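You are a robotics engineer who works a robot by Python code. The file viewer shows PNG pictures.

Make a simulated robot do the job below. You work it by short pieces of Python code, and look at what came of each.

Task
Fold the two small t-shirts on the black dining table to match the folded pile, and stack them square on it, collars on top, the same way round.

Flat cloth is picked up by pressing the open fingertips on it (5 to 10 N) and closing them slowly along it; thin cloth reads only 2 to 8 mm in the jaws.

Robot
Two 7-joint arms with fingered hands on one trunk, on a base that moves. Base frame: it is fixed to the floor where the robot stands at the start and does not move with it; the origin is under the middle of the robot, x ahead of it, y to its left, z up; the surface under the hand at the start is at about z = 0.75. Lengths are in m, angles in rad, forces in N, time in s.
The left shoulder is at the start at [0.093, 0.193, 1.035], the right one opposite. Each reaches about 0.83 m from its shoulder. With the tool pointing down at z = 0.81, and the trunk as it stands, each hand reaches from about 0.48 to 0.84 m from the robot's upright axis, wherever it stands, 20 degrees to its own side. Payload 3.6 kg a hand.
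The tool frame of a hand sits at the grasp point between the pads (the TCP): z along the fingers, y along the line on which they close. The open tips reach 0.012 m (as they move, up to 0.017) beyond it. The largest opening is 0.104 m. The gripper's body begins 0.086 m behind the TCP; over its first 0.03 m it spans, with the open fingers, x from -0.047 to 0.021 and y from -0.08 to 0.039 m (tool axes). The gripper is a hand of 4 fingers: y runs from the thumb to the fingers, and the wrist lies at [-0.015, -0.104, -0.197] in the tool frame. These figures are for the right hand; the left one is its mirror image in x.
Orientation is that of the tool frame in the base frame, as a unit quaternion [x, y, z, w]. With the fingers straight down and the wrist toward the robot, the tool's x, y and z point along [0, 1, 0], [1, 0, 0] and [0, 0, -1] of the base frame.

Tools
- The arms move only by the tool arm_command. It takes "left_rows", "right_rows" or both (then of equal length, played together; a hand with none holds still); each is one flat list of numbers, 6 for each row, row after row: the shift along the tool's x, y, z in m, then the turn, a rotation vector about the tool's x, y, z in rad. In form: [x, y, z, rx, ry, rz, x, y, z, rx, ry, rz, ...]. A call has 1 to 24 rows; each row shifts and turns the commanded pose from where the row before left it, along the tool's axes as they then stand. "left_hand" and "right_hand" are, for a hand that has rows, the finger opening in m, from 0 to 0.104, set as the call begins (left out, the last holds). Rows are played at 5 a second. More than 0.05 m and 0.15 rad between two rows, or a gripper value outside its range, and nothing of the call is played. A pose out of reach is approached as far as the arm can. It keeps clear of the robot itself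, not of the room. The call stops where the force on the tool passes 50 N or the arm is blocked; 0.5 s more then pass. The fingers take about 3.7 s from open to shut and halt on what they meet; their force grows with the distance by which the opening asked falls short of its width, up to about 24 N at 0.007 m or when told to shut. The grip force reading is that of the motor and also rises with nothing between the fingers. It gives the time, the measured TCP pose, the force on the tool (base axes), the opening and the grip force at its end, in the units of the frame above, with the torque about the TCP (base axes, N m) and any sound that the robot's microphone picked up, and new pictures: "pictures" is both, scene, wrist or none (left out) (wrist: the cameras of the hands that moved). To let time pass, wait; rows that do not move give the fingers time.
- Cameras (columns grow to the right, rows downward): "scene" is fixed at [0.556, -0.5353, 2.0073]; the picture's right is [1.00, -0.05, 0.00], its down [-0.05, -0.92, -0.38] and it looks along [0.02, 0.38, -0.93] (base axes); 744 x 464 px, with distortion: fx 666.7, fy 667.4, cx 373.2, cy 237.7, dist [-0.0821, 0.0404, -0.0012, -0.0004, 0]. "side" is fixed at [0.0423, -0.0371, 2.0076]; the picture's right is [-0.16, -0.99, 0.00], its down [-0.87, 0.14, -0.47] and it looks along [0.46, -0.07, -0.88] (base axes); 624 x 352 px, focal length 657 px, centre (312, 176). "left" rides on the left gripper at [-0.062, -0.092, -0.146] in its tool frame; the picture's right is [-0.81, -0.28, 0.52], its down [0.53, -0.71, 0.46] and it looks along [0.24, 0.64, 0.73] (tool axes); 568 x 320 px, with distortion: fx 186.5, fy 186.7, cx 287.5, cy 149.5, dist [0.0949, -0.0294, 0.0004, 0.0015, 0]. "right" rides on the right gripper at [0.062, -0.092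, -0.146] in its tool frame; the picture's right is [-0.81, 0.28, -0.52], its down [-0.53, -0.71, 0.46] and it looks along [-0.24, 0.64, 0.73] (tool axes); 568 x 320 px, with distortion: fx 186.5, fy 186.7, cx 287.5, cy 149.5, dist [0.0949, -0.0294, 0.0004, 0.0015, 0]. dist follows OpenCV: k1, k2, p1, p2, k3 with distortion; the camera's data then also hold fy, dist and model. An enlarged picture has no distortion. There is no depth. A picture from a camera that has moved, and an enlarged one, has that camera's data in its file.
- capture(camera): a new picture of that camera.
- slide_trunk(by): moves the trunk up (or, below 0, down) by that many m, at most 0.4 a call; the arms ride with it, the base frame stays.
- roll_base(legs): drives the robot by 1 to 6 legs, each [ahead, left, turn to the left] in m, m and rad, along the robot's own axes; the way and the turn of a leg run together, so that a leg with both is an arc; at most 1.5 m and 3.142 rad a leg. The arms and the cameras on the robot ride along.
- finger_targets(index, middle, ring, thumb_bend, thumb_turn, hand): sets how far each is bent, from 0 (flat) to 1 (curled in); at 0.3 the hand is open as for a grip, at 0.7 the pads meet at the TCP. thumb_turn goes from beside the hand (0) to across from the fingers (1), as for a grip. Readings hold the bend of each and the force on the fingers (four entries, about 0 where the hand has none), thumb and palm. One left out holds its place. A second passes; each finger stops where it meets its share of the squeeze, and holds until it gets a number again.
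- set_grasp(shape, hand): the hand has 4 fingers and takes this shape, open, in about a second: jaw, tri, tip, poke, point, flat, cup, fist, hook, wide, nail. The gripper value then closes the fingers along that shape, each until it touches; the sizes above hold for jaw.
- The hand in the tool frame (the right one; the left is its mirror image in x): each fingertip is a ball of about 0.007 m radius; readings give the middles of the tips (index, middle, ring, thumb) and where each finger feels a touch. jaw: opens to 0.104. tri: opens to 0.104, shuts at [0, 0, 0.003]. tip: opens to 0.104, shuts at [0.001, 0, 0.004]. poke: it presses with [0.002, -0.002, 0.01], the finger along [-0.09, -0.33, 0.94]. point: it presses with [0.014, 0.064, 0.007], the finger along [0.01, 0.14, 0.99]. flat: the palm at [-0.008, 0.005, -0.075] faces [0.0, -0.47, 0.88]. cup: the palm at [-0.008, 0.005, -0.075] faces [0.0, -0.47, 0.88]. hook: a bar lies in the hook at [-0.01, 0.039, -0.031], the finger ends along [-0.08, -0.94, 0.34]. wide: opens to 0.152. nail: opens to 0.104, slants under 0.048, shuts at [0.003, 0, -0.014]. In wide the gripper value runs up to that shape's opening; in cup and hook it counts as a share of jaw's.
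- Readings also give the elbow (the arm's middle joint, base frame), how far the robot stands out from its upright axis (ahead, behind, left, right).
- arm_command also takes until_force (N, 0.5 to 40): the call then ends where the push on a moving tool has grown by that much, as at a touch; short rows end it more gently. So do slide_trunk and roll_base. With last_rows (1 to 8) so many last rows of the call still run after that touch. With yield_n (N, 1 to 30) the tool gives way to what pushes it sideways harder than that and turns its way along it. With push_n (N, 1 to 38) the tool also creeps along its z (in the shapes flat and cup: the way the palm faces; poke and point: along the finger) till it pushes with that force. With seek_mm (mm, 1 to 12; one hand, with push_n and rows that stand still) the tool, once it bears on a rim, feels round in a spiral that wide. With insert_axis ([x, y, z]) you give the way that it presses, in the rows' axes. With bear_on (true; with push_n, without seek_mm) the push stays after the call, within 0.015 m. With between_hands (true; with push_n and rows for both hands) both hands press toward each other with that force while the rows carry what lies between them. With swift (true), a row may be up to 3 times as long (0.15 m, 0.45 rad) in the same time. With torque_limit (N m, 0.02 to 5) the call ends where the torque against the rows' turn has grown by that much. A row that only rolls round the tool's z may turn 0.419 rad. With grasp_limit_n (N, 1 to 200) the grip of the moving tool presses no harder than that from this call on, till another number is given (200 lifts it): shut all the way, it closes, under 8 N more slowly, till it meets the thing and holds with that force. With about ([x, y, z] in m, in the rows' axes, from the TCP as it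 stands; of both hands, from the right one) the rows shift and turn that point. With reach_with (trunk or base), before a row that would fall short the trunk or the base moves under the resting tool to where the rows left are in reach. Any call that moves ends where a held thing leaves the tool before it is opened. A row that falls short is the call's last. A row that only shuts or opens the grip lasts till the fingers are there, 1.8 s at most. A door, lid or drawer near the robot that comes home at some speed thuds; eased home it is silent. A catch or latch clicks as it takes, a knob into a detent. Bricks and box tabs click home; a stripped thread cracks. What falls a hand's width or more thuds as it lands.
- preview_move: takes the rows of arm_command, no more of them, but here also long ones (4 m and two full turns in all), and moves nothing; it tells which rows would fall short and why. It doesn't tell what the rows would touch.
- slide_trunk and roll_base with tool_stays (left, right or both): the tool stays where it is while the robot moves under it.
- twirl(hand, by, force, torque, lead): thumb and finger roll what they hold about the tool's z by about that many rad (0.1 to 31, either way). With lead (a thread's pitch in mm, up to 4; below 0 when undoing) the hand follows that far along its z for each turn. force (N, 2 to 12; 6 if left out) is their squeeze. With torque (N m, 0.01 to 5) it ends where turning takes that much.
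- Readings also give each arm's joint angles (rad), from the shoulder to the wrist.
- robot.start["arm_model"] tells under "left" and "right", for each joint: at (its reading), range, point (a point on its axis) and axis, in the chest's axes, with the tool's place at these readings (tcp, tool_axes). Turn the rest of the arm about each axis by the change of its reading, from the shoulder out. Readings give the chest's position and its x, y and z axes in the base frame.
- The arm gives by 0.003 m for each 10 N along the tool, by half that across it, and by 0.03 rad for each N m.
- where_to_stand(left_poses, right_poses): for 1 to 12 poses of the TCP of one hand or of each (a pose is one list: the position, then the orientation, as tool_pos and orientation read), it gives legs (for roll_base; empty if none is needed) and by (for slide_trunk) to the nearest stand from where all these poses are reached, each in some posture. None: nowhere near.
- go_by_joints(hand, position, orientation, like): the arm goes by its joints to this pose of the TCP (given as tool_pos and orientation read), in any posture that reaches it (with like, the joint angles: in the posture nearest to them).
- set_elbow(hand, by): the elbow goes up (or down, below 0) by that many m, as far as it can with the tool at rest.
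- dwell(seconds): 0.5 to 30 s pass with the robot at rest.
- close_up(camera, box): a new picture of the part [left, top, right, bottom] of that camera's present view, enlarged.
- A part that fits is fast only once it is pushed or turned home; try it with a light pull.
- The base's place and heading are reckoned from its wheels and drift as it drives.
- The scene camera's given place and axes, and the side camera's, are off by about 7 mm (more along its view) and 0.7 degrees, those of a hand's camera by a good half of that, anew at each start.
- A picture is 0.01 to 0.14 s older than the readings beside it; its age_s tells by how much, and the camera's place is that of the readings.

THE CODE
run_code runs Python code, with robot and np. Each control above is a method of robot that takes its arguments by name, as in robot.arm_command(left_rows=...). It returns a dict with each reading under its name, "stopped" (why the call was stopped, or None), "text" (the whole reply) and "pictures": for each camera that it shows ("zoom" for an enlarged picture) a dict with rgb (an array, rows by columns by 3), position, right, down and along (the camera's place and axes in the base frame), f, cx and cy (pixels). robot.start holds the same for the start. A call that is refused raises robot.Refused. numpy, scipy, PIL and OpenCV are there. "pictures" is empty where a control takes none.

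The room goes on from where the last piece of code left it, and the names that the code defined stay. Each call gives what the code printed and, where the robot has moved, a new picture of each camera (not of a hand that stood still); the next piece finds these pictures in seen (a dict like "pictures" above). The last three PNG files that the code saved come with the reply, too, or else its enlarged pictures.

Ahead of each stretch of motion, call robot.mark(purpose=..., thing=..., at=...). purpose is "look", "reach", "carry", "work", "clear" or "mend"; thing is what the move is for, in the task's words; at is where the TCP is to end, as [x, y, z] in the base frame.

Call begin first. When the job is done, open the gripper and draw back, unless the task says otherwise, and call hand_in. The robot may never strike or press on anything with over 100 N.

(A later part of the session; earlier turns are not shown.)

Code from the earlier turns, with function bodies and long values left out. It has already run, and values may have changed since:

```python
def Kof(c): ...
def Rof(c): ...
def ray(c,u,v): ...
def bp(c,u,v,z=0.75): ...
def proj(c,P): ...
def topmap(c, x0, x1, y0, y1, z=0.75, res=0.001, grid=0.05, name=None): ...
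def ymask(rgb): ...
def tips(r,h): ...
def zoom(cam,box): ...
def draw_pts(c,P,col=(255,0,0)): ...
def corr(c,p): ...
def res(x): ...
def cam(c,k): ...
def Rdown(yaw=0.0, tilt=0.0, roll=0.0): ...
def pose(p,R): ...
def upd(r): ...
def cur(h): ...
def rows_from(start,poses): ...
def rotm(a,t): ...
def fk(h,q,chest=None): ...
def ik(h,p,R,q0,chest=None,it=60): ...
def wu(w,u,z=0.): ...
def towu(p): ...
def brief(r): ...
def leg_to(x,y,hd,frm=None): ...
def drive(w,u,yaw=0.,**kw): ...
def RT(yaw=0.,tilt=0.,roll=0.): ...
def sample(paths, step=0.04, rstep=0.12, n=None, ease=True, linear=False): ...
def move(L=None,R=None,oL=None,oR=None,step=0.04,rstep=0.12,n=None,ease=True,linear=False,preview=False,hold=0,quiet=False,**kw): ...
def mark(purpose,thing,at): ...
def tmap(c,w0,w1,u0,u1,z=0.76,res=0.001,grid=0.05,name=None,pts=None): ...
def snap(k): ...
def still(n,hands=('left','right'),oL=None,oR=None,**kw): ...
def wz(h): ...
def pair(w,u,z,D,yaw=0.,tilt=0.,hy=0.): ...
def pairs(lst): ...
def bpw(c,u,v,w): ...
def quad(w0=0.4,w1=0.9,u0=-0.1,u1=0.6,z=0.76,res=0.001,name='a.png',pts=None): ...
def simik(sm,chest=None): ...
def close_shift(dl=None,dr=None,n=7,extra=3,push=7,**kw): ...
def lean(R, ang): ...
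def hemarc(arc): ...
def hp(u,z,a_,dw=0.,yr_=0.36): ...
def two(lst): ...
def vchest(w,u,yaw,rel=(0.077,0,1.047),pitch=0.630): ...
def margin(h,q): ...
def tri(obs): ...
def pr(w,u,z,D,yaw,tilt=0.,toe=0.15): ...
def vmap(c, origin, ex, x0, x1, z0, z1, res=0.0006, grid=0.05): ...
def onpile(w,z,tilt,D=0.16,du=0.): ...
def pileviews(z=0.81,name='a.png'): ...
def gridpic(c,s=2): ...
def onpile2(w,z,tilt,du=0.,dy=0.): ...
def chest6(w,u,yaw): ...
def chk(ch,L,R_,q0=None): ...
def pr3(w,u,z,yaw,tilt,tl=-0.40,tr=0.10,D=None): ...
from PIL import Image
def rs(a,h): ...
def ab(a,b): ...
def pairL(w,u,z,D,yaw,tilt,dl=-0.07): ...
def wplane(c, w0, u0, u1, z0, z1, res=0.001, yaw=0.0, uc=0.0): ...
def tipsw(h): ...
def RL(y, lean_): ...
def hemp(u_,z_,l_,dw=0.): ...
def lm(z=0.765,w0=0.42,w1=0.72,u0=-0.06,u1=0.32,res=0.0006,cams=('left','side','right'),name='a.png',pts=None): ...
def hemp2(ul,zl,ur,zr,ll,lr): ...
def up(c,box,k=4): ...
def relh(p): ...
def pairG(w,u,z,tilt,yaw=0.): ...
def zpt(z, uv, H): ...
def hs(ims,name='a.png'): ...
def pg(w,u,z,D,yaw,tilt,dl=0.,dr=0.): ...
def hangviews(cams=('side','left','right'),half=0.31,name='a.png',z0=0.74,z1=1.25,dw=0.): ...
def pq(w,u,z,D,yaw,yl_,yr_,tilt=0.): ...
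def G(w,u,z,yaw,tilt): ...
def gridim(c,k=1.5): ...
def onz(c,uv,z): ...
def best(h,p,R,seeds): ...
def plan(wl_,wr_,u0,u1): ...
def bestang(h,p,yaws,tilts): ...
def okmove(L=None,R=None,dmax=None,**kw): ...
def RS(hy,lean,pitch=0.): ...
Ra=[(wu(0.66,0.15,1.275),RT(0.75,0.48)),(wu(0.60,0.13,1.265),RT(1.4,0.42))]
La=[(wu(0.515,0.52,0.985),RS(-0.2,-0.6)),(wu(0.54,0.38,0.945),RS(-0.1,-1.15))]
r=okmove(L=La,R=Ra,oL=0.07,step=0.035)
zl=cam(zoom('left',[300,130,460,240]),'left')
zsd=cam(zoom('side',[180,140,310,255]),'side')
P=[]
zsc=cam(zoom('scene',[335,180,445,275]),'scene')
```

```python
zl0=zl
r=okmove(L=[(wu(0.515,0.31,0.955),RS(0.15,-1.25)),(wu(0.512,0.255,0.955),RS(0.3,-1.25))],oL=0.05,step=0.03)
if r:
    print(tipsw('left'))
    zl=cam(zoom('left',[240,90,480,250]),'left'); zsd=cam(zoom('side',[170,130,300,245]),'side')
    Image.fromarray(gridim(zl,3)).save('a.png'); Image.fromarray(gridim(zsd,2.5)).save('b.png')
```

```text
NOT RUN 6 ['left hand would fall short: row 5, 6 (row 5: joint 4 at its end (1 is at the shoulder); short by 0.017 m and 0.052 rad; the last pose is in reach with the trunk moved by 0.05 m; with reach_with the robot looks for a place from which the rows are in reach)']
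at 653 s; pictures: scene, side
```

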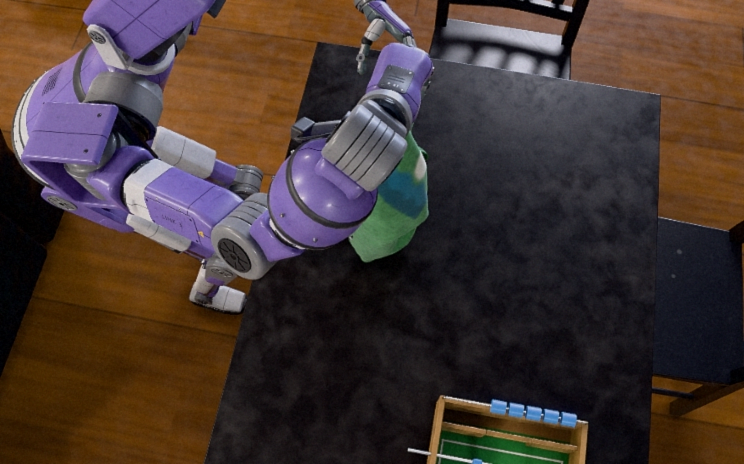

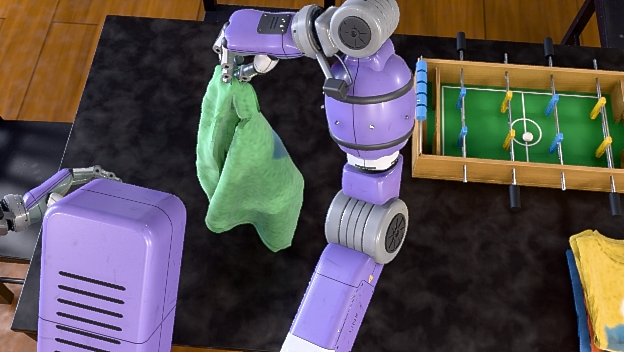

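```python
r=okmove(L=[(wu(0.60,0.345,0.975),RS(0.1,-1.25))],R=[(wu(0.665,0.17,1.29),RT(1.25,0.58))],oL=0.052,n=8)
if r:
    print(tipsw('left'))
    zl=cam(zoom('left',[240,90,480,250]),'left'); zsd=cam(zoom('side',[140,85,290,215]),'side')
    Image.fromarray(gridim(zl,3)).save('a.png'); Image.fromarray(gridim(zsd,2.5)).save('b.png')
```

```text
stopped: None | t 655.5 | base [0.1131, 0.2121, -0.245] | chest [0.1794, 0.1955, 1.1038]
  left wu [0.6002 0.3453] z 0.9754 yawT 0.10 F [-0.6, -0.2, 0.5] open 0.0518 grip 0.1 ff [0.1, 0.0, 0.0, 0.0, 0.0, 0.0] q [2.37, 1.24, -2.07, 2.09, 2.45, 0.05, 0.43]
  right wu [0.6648 0.1699] z 1.2897 yawT 1.25 F [0.5, 0.8, -0.5] open 0.0 grip 24.2 ff [0.0, 0.0, 0.0, 0.0, 0.1, 0.0] q [2.33, 0.29, -0.41, 0.89, 1.6, -1.59, -0.51]
[[0.633, 0.343, 0.98], [0.633, 0.348, 0.963], [0.633, 0.357, 0.949], [0.566, 0.339, 0.974]]
at 657 s; pictures: scene, right, left, side, a.png, b.png
```

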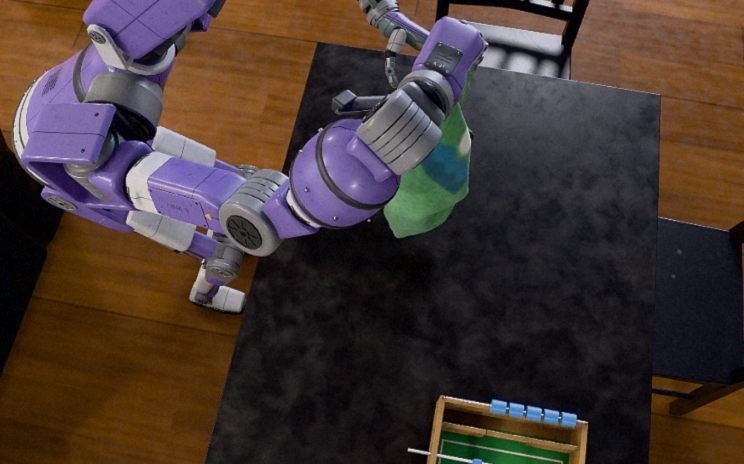

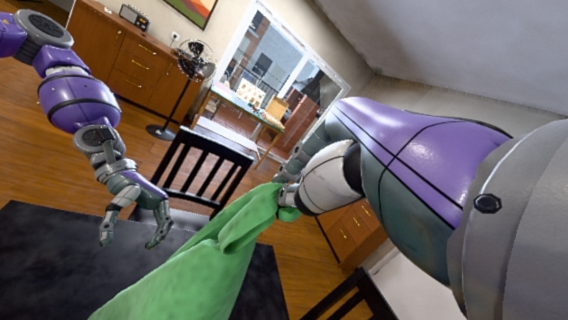

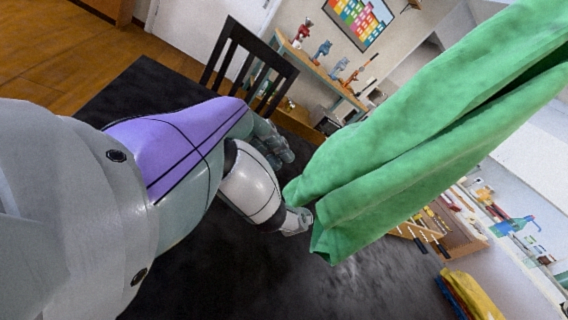

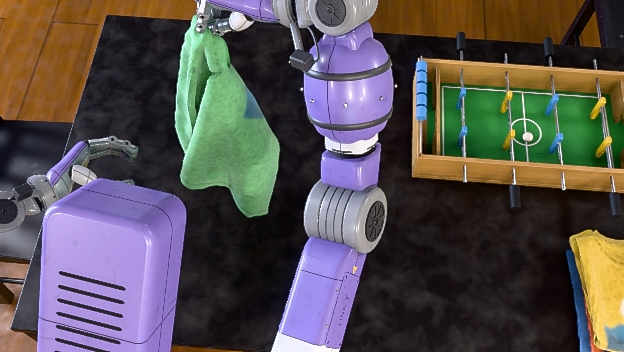

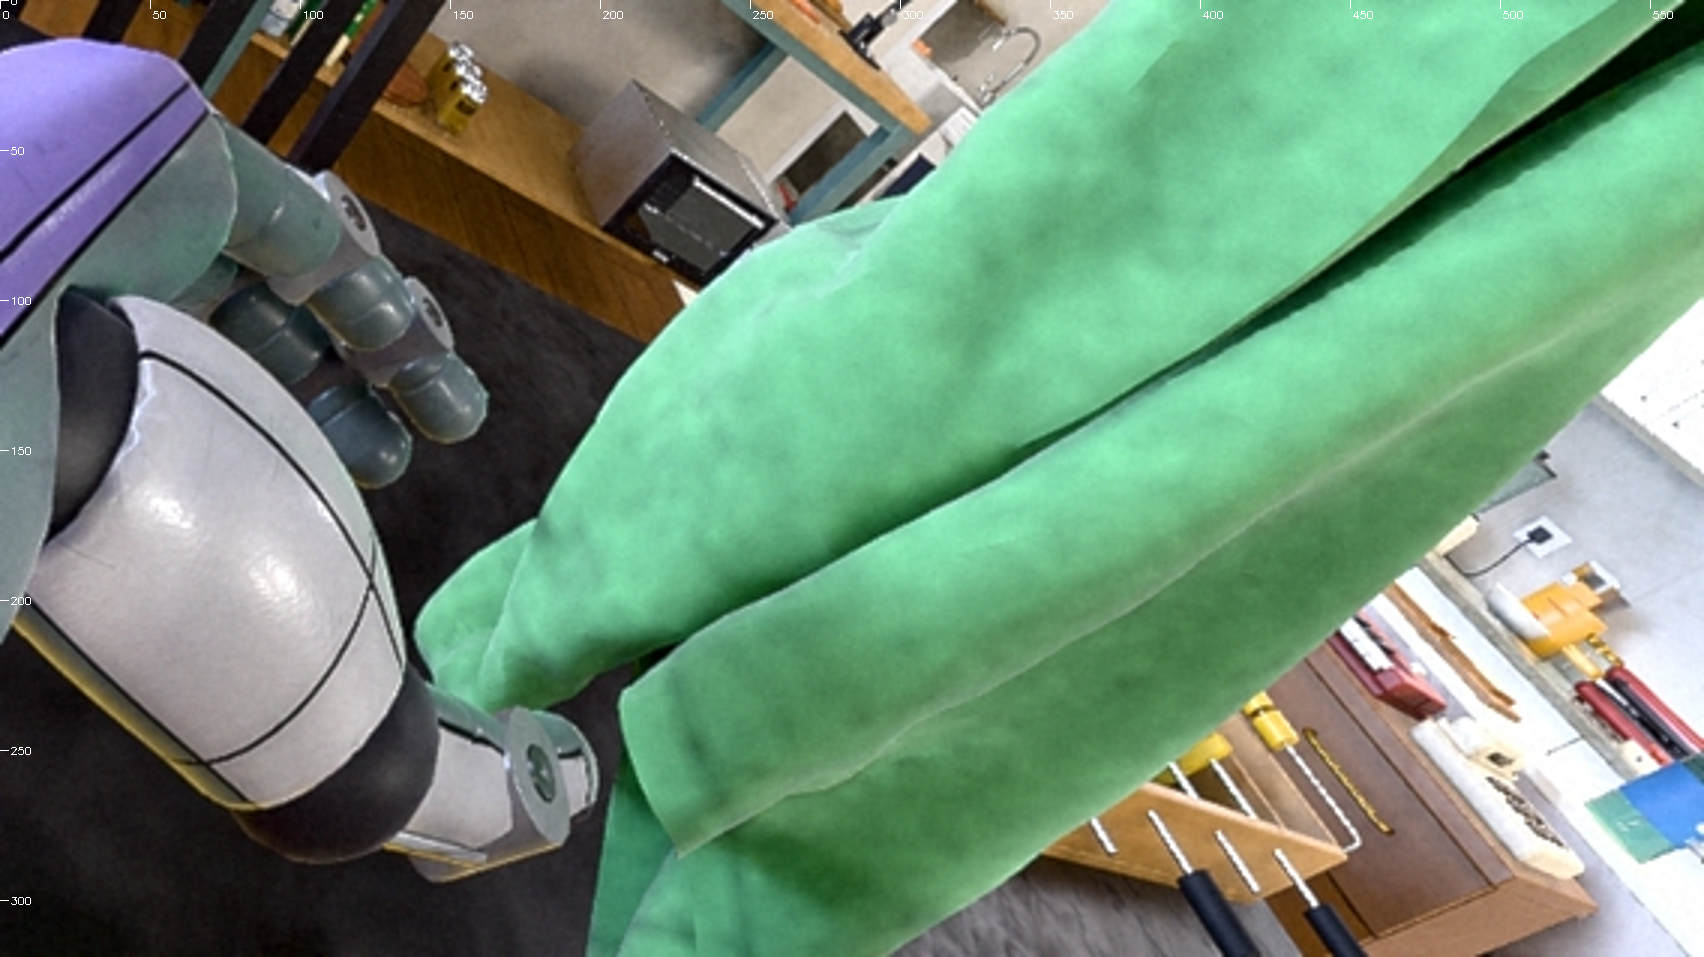

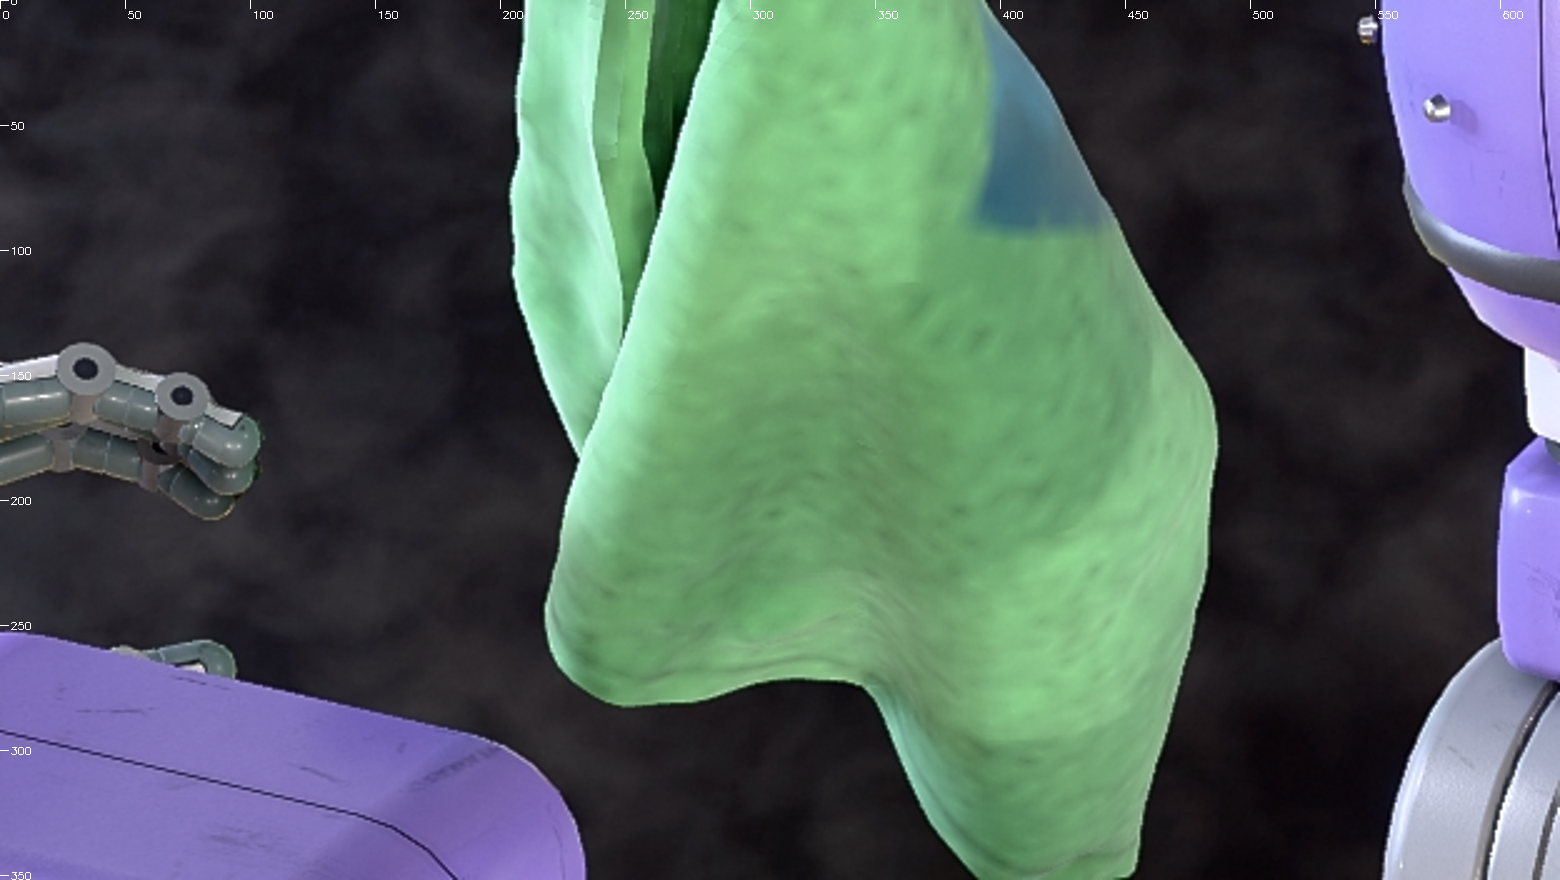

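```python
def epi(cA,a,cB,ss):
    d=ray(cA,*a); d/=np.linalg.norm(d); p0=np.array(cA['position'])
    return [(np.r_[towu(p0+d*s),(p0+d*s)[2]].round(3).tolist(),proj(cB,p0+d*s)[0].round(0).tolist()) for s in ss]
print('near end',epi(zl,(227,286),zsd,(0.26,0.28,0.30,0.32)))
print('mid',epi(zl,(211,258),zsd,(0.26,0.28,0.30,0.32)))
print('far end',epi(zl,(207,232),zsd,(0.26,0.28,0.30,0.32)))
print('far sil. +4cm',epi(zl,(270,193),zsd,(0.25,0.27,0.29,0.31)))
print('shoulder mid',epi(zl,(260,130),zsd,(0.28,0.30,0.32,0.34,0.36)))
print('shoulder edge up',epi(zl,(440,88),zsd,(0.26,0.28,0.30,0.32)))
```

```text
near end [([0.581, 0.258, 0.934], [226.0, 280.0]), ([0.587, 0.243, 0.923], [253.0, 280.0]), ([0.594, 0.227, 0.912], [279.0, 281.0]), ([0.6, 0.212, 0.9], [304.0, 282.0])]
mid [([0.597, 0.265, 0.935], [220.0, 257.0]), ([0.605, 0.251, 0.924], [246.0, 256.0]), ([0.613, 0.236, 0.913], [271.0, 255.0]), ([0.621, 0.221, 0.901], [296.0, 254.0])]
far end [([0.612, 0.269, 0.941], [217.0, 234.0]), ([0.621, 0.254, 0.93], [242.0, 231.0]), ([0.629, 0.24, 0.92], [268.0, 229.0]), ([0.638, 0.226, 0.909], [292.0, 227.0])]
far sil. +4cm [([0.615, 0.256, 0.987], [224.0, 198.0]), ([0.624, 0.24, 0.98], [252.0, 193.0]), ([0.634, 0.224, 0.972], [280.0, 188.0]), ([0.643, 0.208, 0.965], [307.0, 183.0])]
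shoulder mid [([0.664, 0.247, 0.998], [248.0, 127.0]), ([0.676, 0.232, 0.992], [274.0, 118.0]), ([0.688, 0.217, 0.986], [300.0, 109.0]), ([0.7, 0.202, 0.98], [325.0, 100.0]), ([0.712, 0.187, 0.975], [350.0, 92.0])]
shoulder edge up [([0.621, 0.228, 1.091], [242.0, 108.0]), ([0.631, 0.211, 1.091], [273.0, 96.0]), ([0.64, 0.193, 1.092], [303.0, 84.0]), ([0.65, 0.176, 1.093], [334.0, 72.0])]
at 657 s; pictures: none, as the robot has not moved
```

```python
r=okmove(L=[(wu(0.599,0.285,0.967),RS(0.12,-1.25)),(wu(0.604,0.220,0.957),RS(0.15,-1.25))],step=0.022)
if r:
    print(tipsw('left'))
    Image.fromarray(rs(zoom('left',[200,70,440,260])['rgb'],800)).save('a.png'); Image.fromarray(rs(zoom('side',[140,85,290,215])['rgb'],800)).save('b.png')
```

```text
stopped: None | t 659.2 | base [0.1131, 0.2121, -0.245] | chest [0.1795, 0.1956, 1.1035]
  left wu [0.6044 0.2194] z 0.9572 yawT 0.15 F [0.2, -1.1, 0.9] open 0.0518 grip 0.0 ff [0.0, 0.0, 0.0, 0.1, 0.1, 0.0] q [2.49, 0.76, -2.3, 2.14, 2.71, 0.59, 0.41]
  right wu [0.6646 0.17  ] z 1.2896 yawT 1.25 F [0.4, 0.7, -0.6] open 0.0 grip 23.8 ff [0.0, 0.0, 0.1, 0.0, 0.0, 0.1] q [2.33, 0.29, -0.4, 0.89, 1.6, -1.59, -0.51]
[[0.637, 0.219, 0.962], [0.637, 0.224, 0.945], [0.637, 0.233, 0.931], [0.571, 0.211, 0.956]]
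at 661 s; pictures: scene, left, side, a.png, b.png
```

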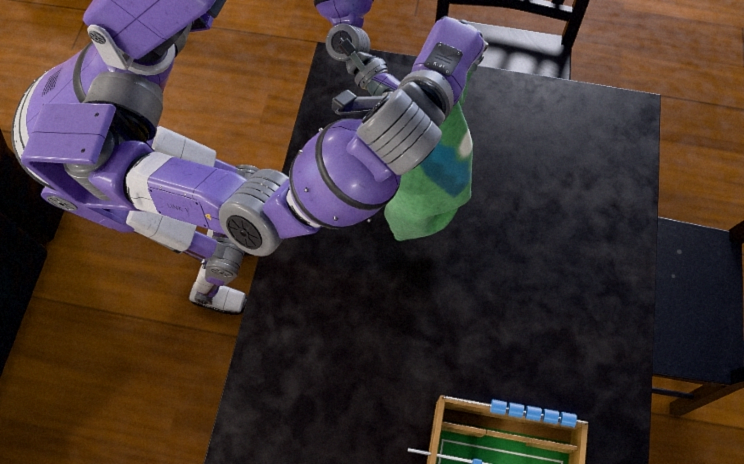

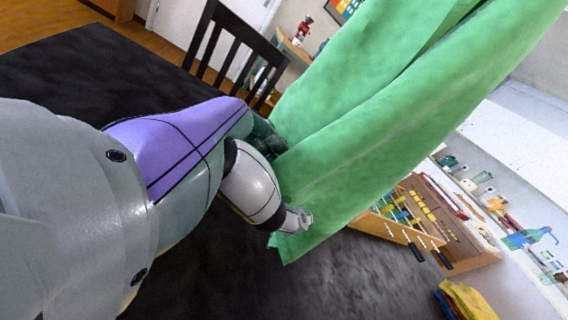

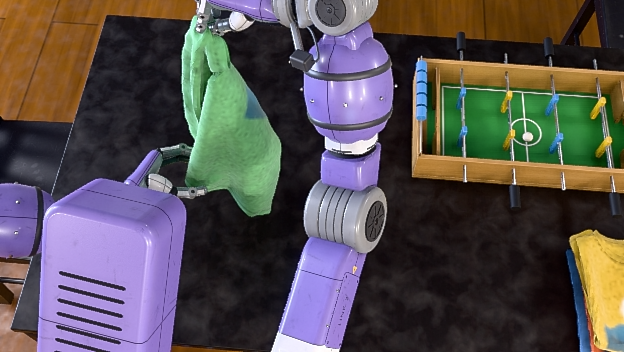

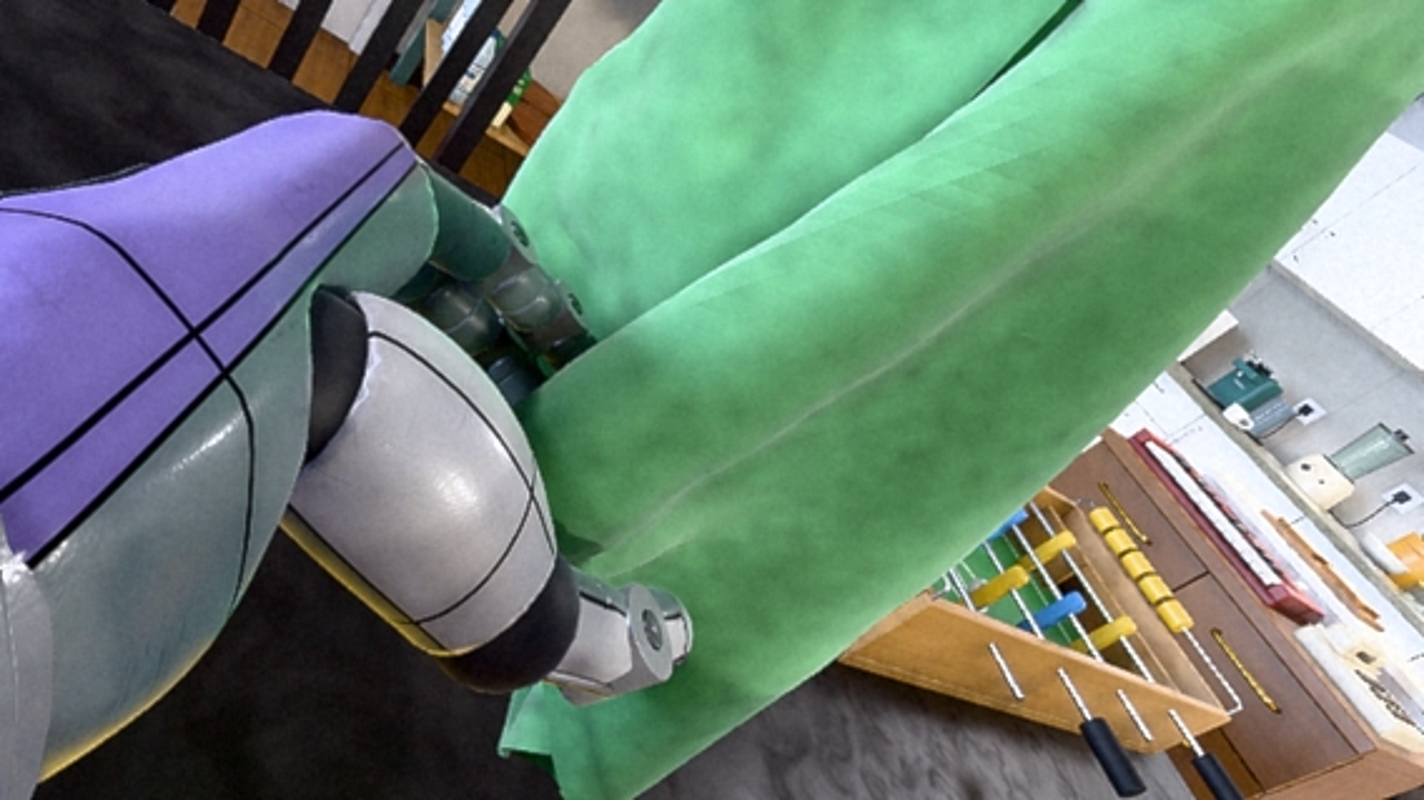

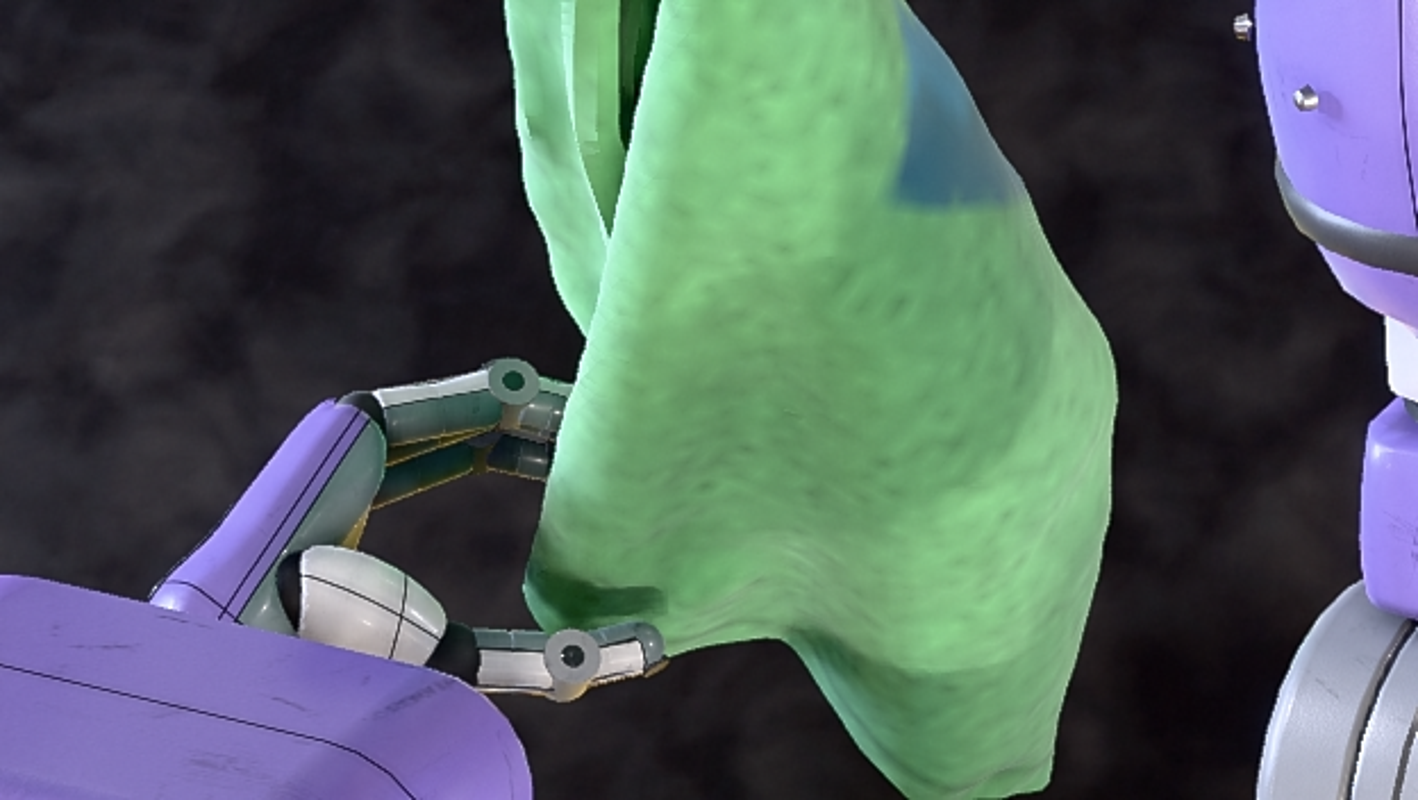

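```python
r=still(9,hands=('left',),oL=0.0)
La=[(wu(0.615,0.29,1.0),RS(0.1,-1.15)),(wu(0.67,0.395,1.10),RS(0.0,-0.8,0.2)),(wu(0.745,0.425,1.19),RS(-0.1,-0.35,0.5))]
Ra=[(wu(0.675,0.145,1.285),RT(0.95,0.56)),(wu(0.71,0.11,1.26),RT(0.5,0.56)),(wu(0.76,0.097,1.23),RT(0.1,0.58))]
print([float(np.linalg.norm(a[0]-b[0]).round(3)) for a,b in zip(La,Ra)])
mark('mend','green t-shirt: hang it by sleeve and hem of one side',wu(0.745,0.425,1.19))
r=okmove(L=La,R=Ra,dmax=0.343,step=0.03)
if r: hangviews(half=0.33,z0=0.72,z1=1.30)
```

```text
stopped: None | t 665.2 | base [0.1131, 0.2121, -0.245] | chest [0.1795, 0.1956, 1.1035]
  left wu [0.6041 0.2193] z 0.9574 yawT 0.15 F [0.2, -0.8, 0.7] open 0.0 grip 24.6 ff [0.1, 0.0, 0.0, 0.0, 0.1, 0.0] q [2.49, 0.76, -2.3, 2.14, 2.71, 0.59, 0.41]
  right wu [0.6647 0.1701] z 1.2896 yawT 1.25 F [0.5, 0.8, -0.7] open 0.0 grip 23.7 ff [0.0, 0.1, 0.1, 0.1, 0.1, 0.1] q [2.33, 0.29, -0.4, 0.89, 1.6, -1.59, -0.51]
[0.325, 0.329, 0.331]
NOT RUN 15 ['left hand would fall short: row 6, 7, 8, 9, 10, 11, 12, 13, 14 (row 6: joint 1, 3, 5 at its end (1 is at the shoulder); short by 0.023 m and 0.052 rad; another posture of the arm reaches the last pose; with reach_with the robot looks for a place from which the rows are in reach)']
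at 665 s; pictures: scene, left, side
```

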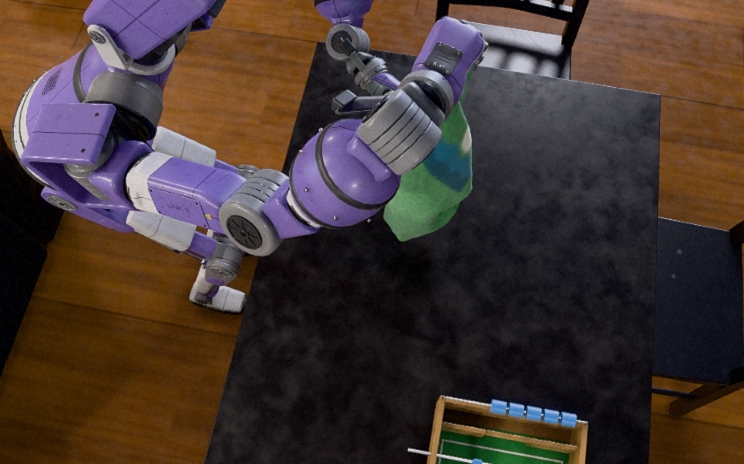

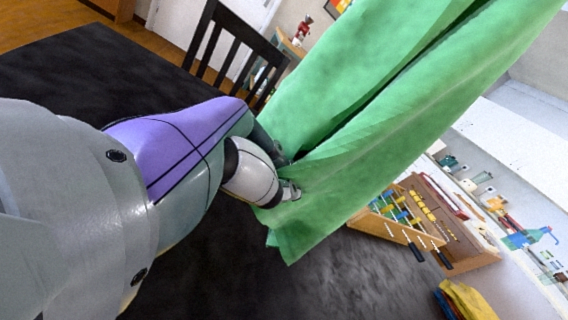

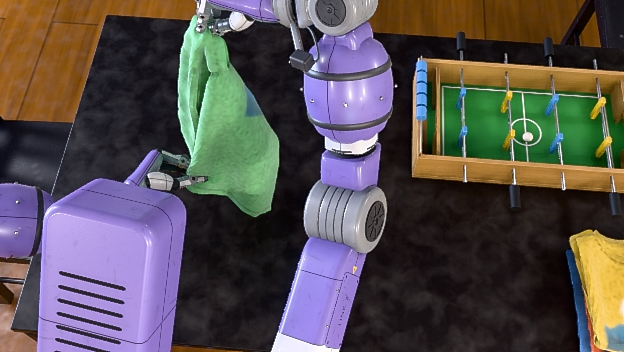

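```python
La=[(wu(0.60,0.335,0.985),RS(0.08,-1.22)),(wu(0.60,0.41,1.02),RS(-0.15,-0.9)),(wu(0.665,0.43,1.11),RS(-0.2,-0.5,0.25)),(wu(0.745,0.425,1.19),RS(-0.15,-0.25,0.5))]
Ra=[(wu(0.67,0.16,1.255),RT(0.95,0.56)),(wu(0.675,0.17,1.235),RT(0.65,0.54)),(wu(0.715,0.125,1.228),RT(0.35,0.56)),(wu(0.76,0.097,1.23),RT(0.1,0.58))]
print([float(np.linalg.norm(a[0]-b[0]).round(3)) for a,b in zip(La,Ra)])
r=okmove(L=La,R=Ra,dmax=0.343,step=0.03)
if r: hangviews(half=0.33,z0=0.72,z1=1.30)
```

```text
[0.329, 0.331, 0.331, 0.331]
stopped: None | t 669.3 | base [0.1131, 0.2121, -0.245] | chest [0.1795, 0.1955, 1.104]
  left wu [0.7446 0.4242] z 1.1902 yawT -0.02 F [0.1, -0.4, 0.0] open 0.0 grip 24.5 ff [0.0, 0.1, 0.0, 0.0, 0.0, 0.1] q [2.65, 0.87, -1.62, 1.5, 1.37, -0.86, 0.8]
  right wu [0.7604 0.0974] z 1.2301 yawT 0.10 F [0.5, 0.6, -0.4] open 0.0 grip 24.0 ff [0.0, 0.0, 0.1, 0.1, 0.0, 0.0] q [2.18, 0.45, -0.74, 1.44, 0.67, -1.41, 0.54]
at 672 s; pictures: scene, right, left, side, a.png
```

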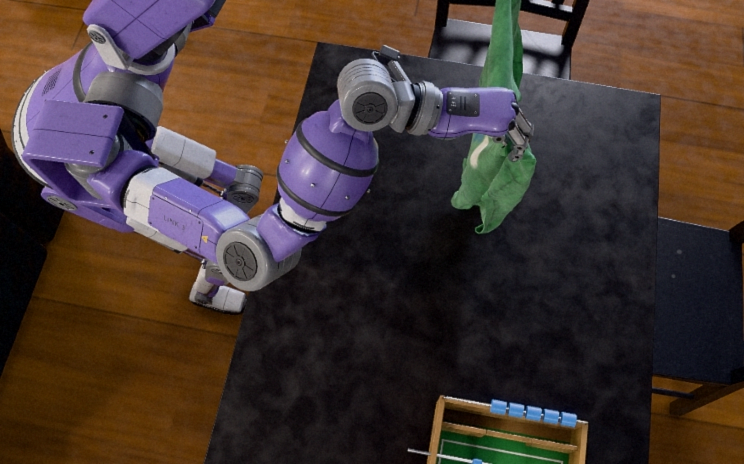

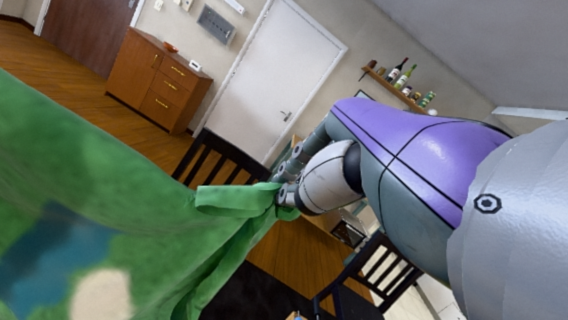

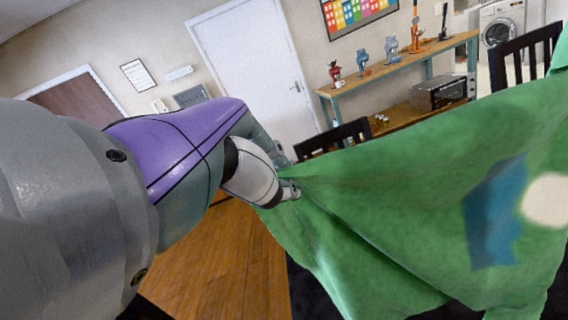

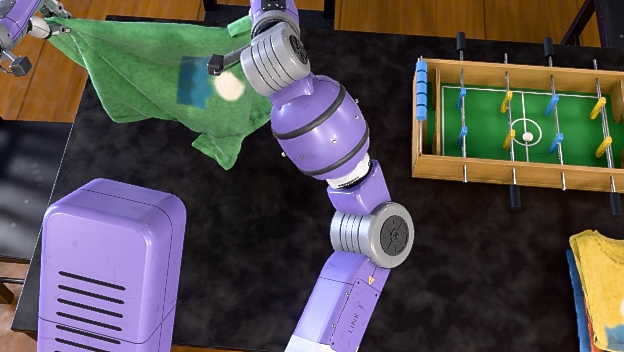

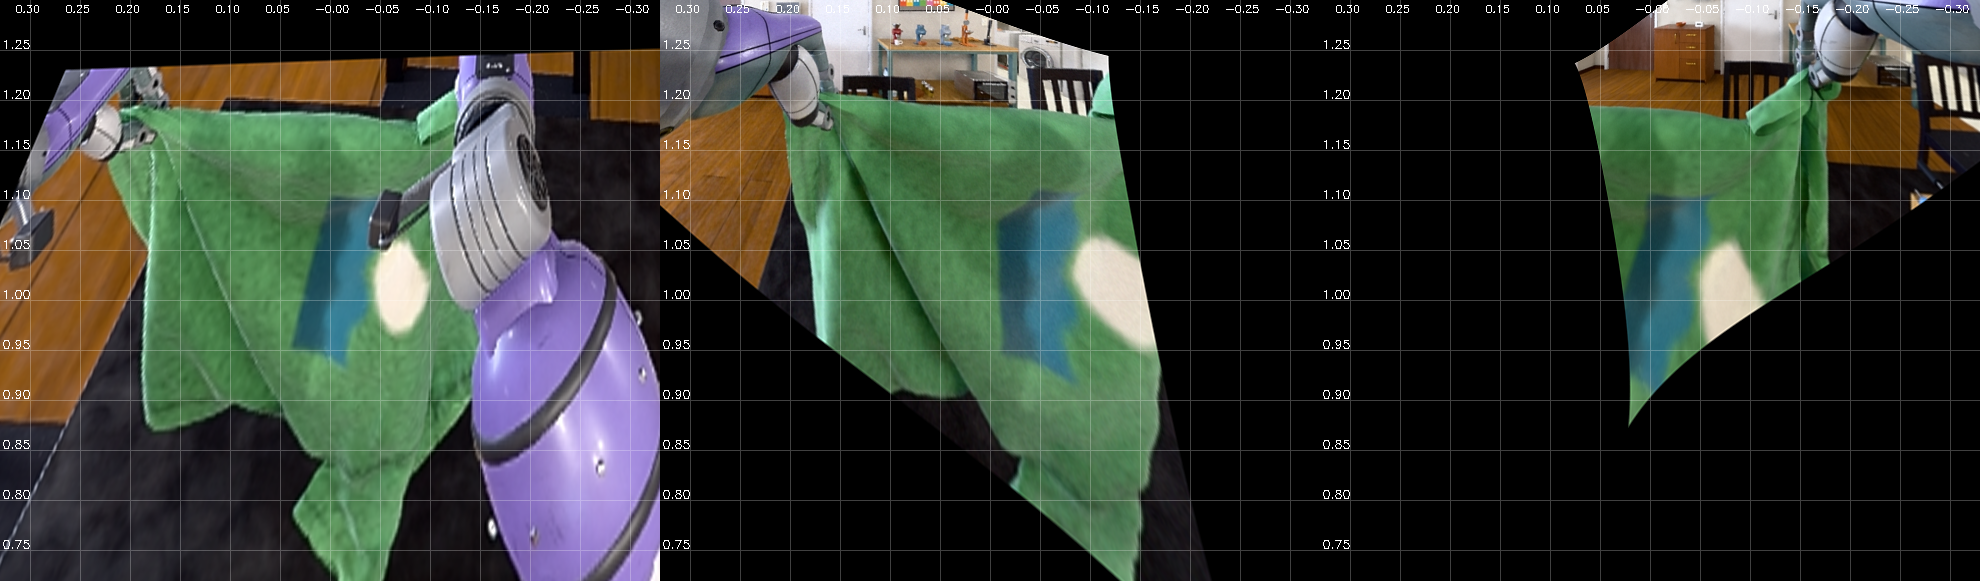

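```python
Image.fromarray(rs(zoom('scene',[440,90,560,245])['rgb'],900)).save('a.png')
Image.fromarray(rs(zoom('right',[120,150,330,320])['rgb'],800)).save('b.png')
Image.fromarray(rs(zoom('left',[230,120,460,320])['rgb'],800)).save('c.png')
```

```text
at 672 s; pictures: a.png, b.png, c.png
```

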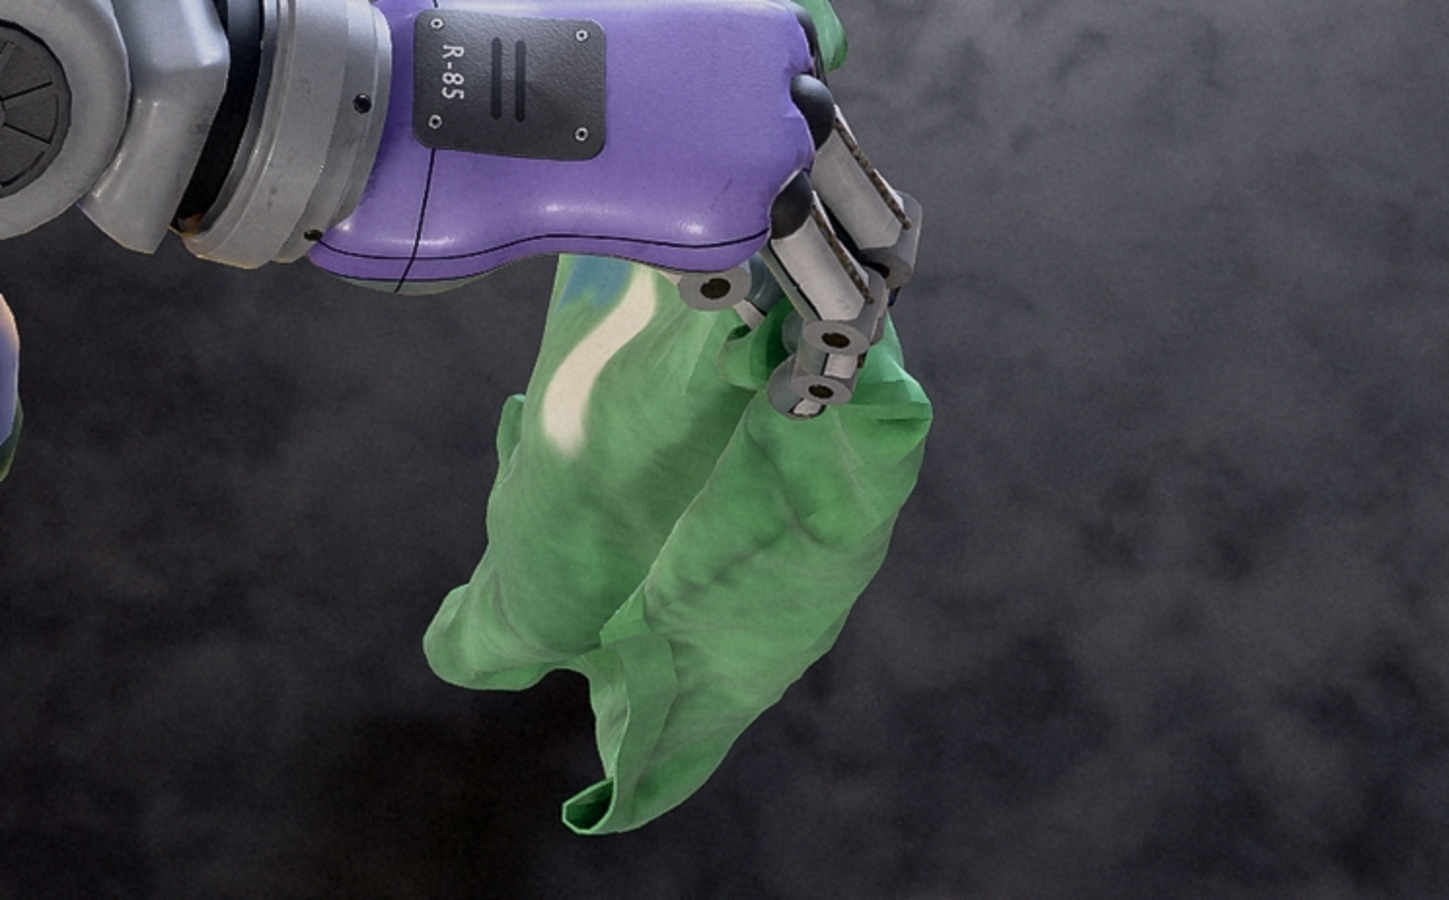

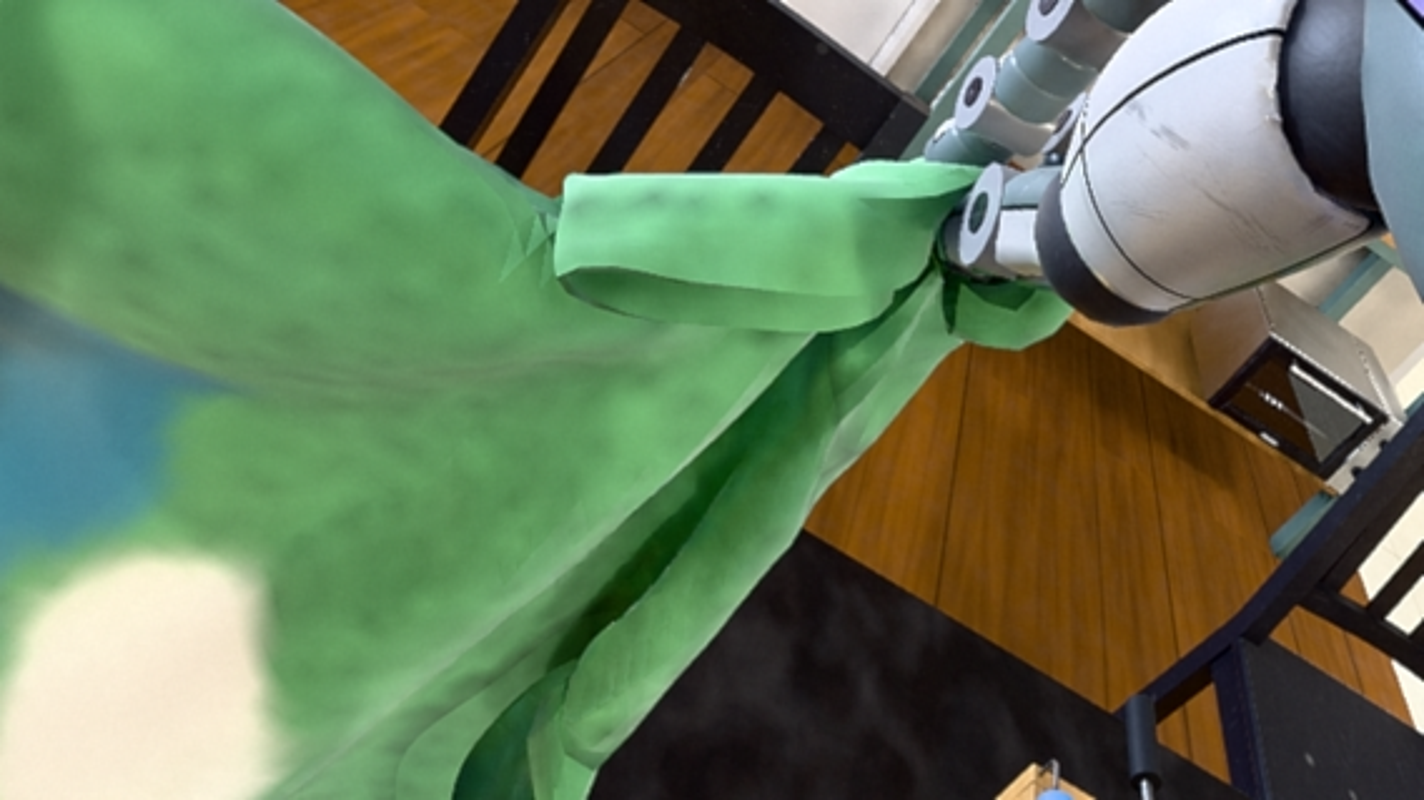

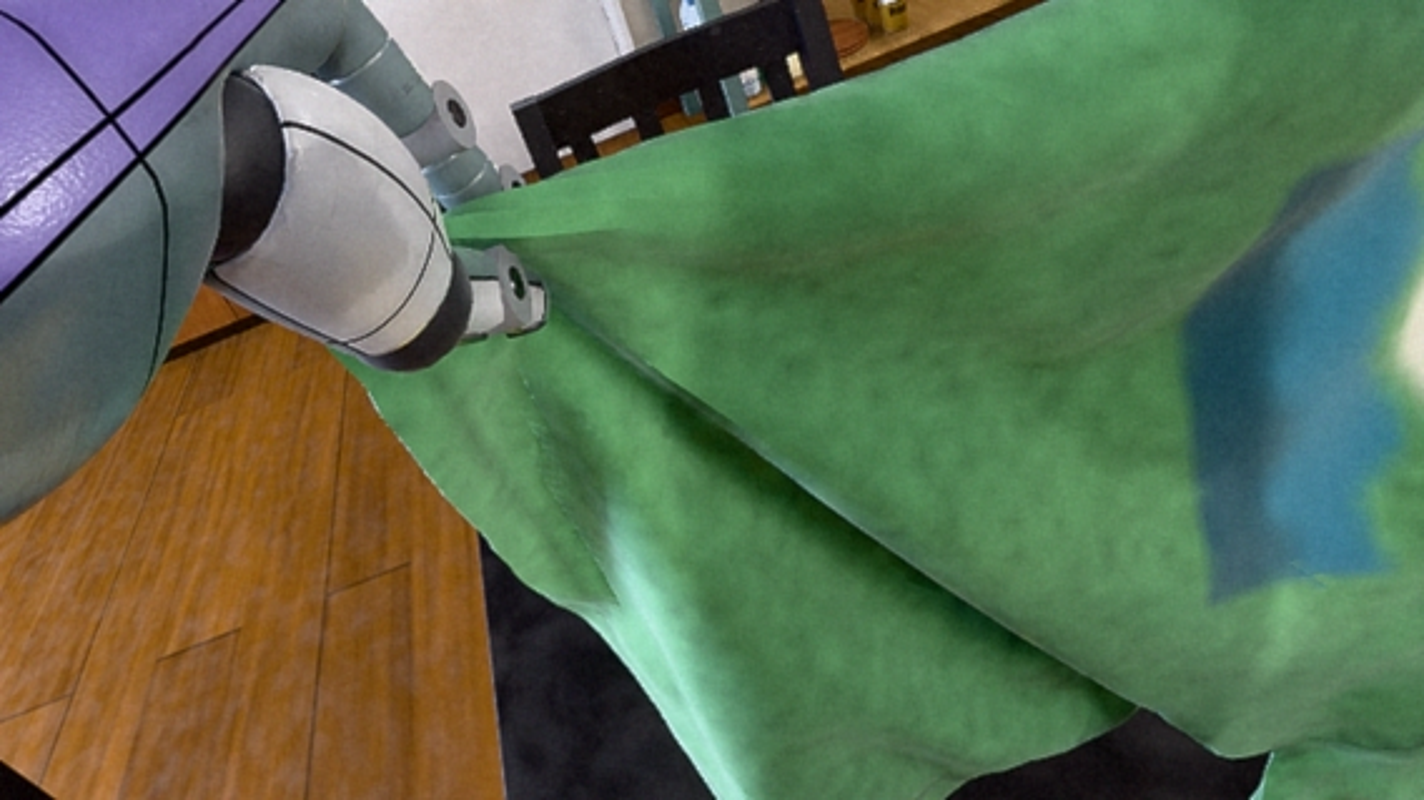

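```python
La=[(wu(0.83,0.36,1.19),RS(-0.12,-0.2,0.62)),(wu(0.878,0.345,1.165),RS(-0.1,-0.15,0.7)),(wu(0.825,0.375,1.11),RS(-0.1,-0.12,0.6)),(wu(0.685,0.425,0.97),RS(-0.1,-0.08,0.36)),(wu(0.56,0.447,0.84),RS(-0.08,-0.03,0.14))]
Ra=[(wu(0.835,0.033,1.25),RT(-0.1,0.72)),(wu(0.872,0.017,1.222),RT(-0.2,0.8)),(wu(0.818,0.047,1.17),RT(-0.22,0.68)),(wu(0.665,0.10,1.04),RT(-0.2,0.38)),(wu(0.52,0.125,0.915),RT(-0.12,0.12))]
print([float(np.linalg.norm(a[0]-b[0]).round(3)) for a,b in zip(La,Ra)])
mark('work','green t-shirt: lay it face down',wu(0.56,0.447,0.84))
r=okmove(L=La,R=Ra,dmax=0.343,step=0.036)
if r: quad(0.42,0.92,-0.10,0.56,z=0.76,res=0.001)
```

```text
[0.332, 0.333, 0.334, 0.333, 0.333]
stopped: None | t 677.0 | base [0.1131, 0.2121, -0.245] | chest [0.1793, 0.1956, 1.1044]
  left wu [0.5595 0.4477] z 0.839 yawT -0.07 F [0.2, -0.7, 0.2] open 0.0 grip 24.0 ff [0.1, 0.0, 0.0, 0.1, 0.0, 0.0] q [2.23, 1.24, -1.96, 2.3, 0.6, -0.98, 1.36]
  right wu [0.5199 0.1239] z 0.914 yawT -0.12 F [0.9, 0.6, 0.1] open 0.0 grip 24.2 ff [0.1, 0.0, 0.0, 0.0, 0.1, 0.0] q [1.81, 0.75, -1.21, 2.44, 0.7, -1.89, 1.51]
at 677 s; pictures: scene, right, left, side, a.png
```

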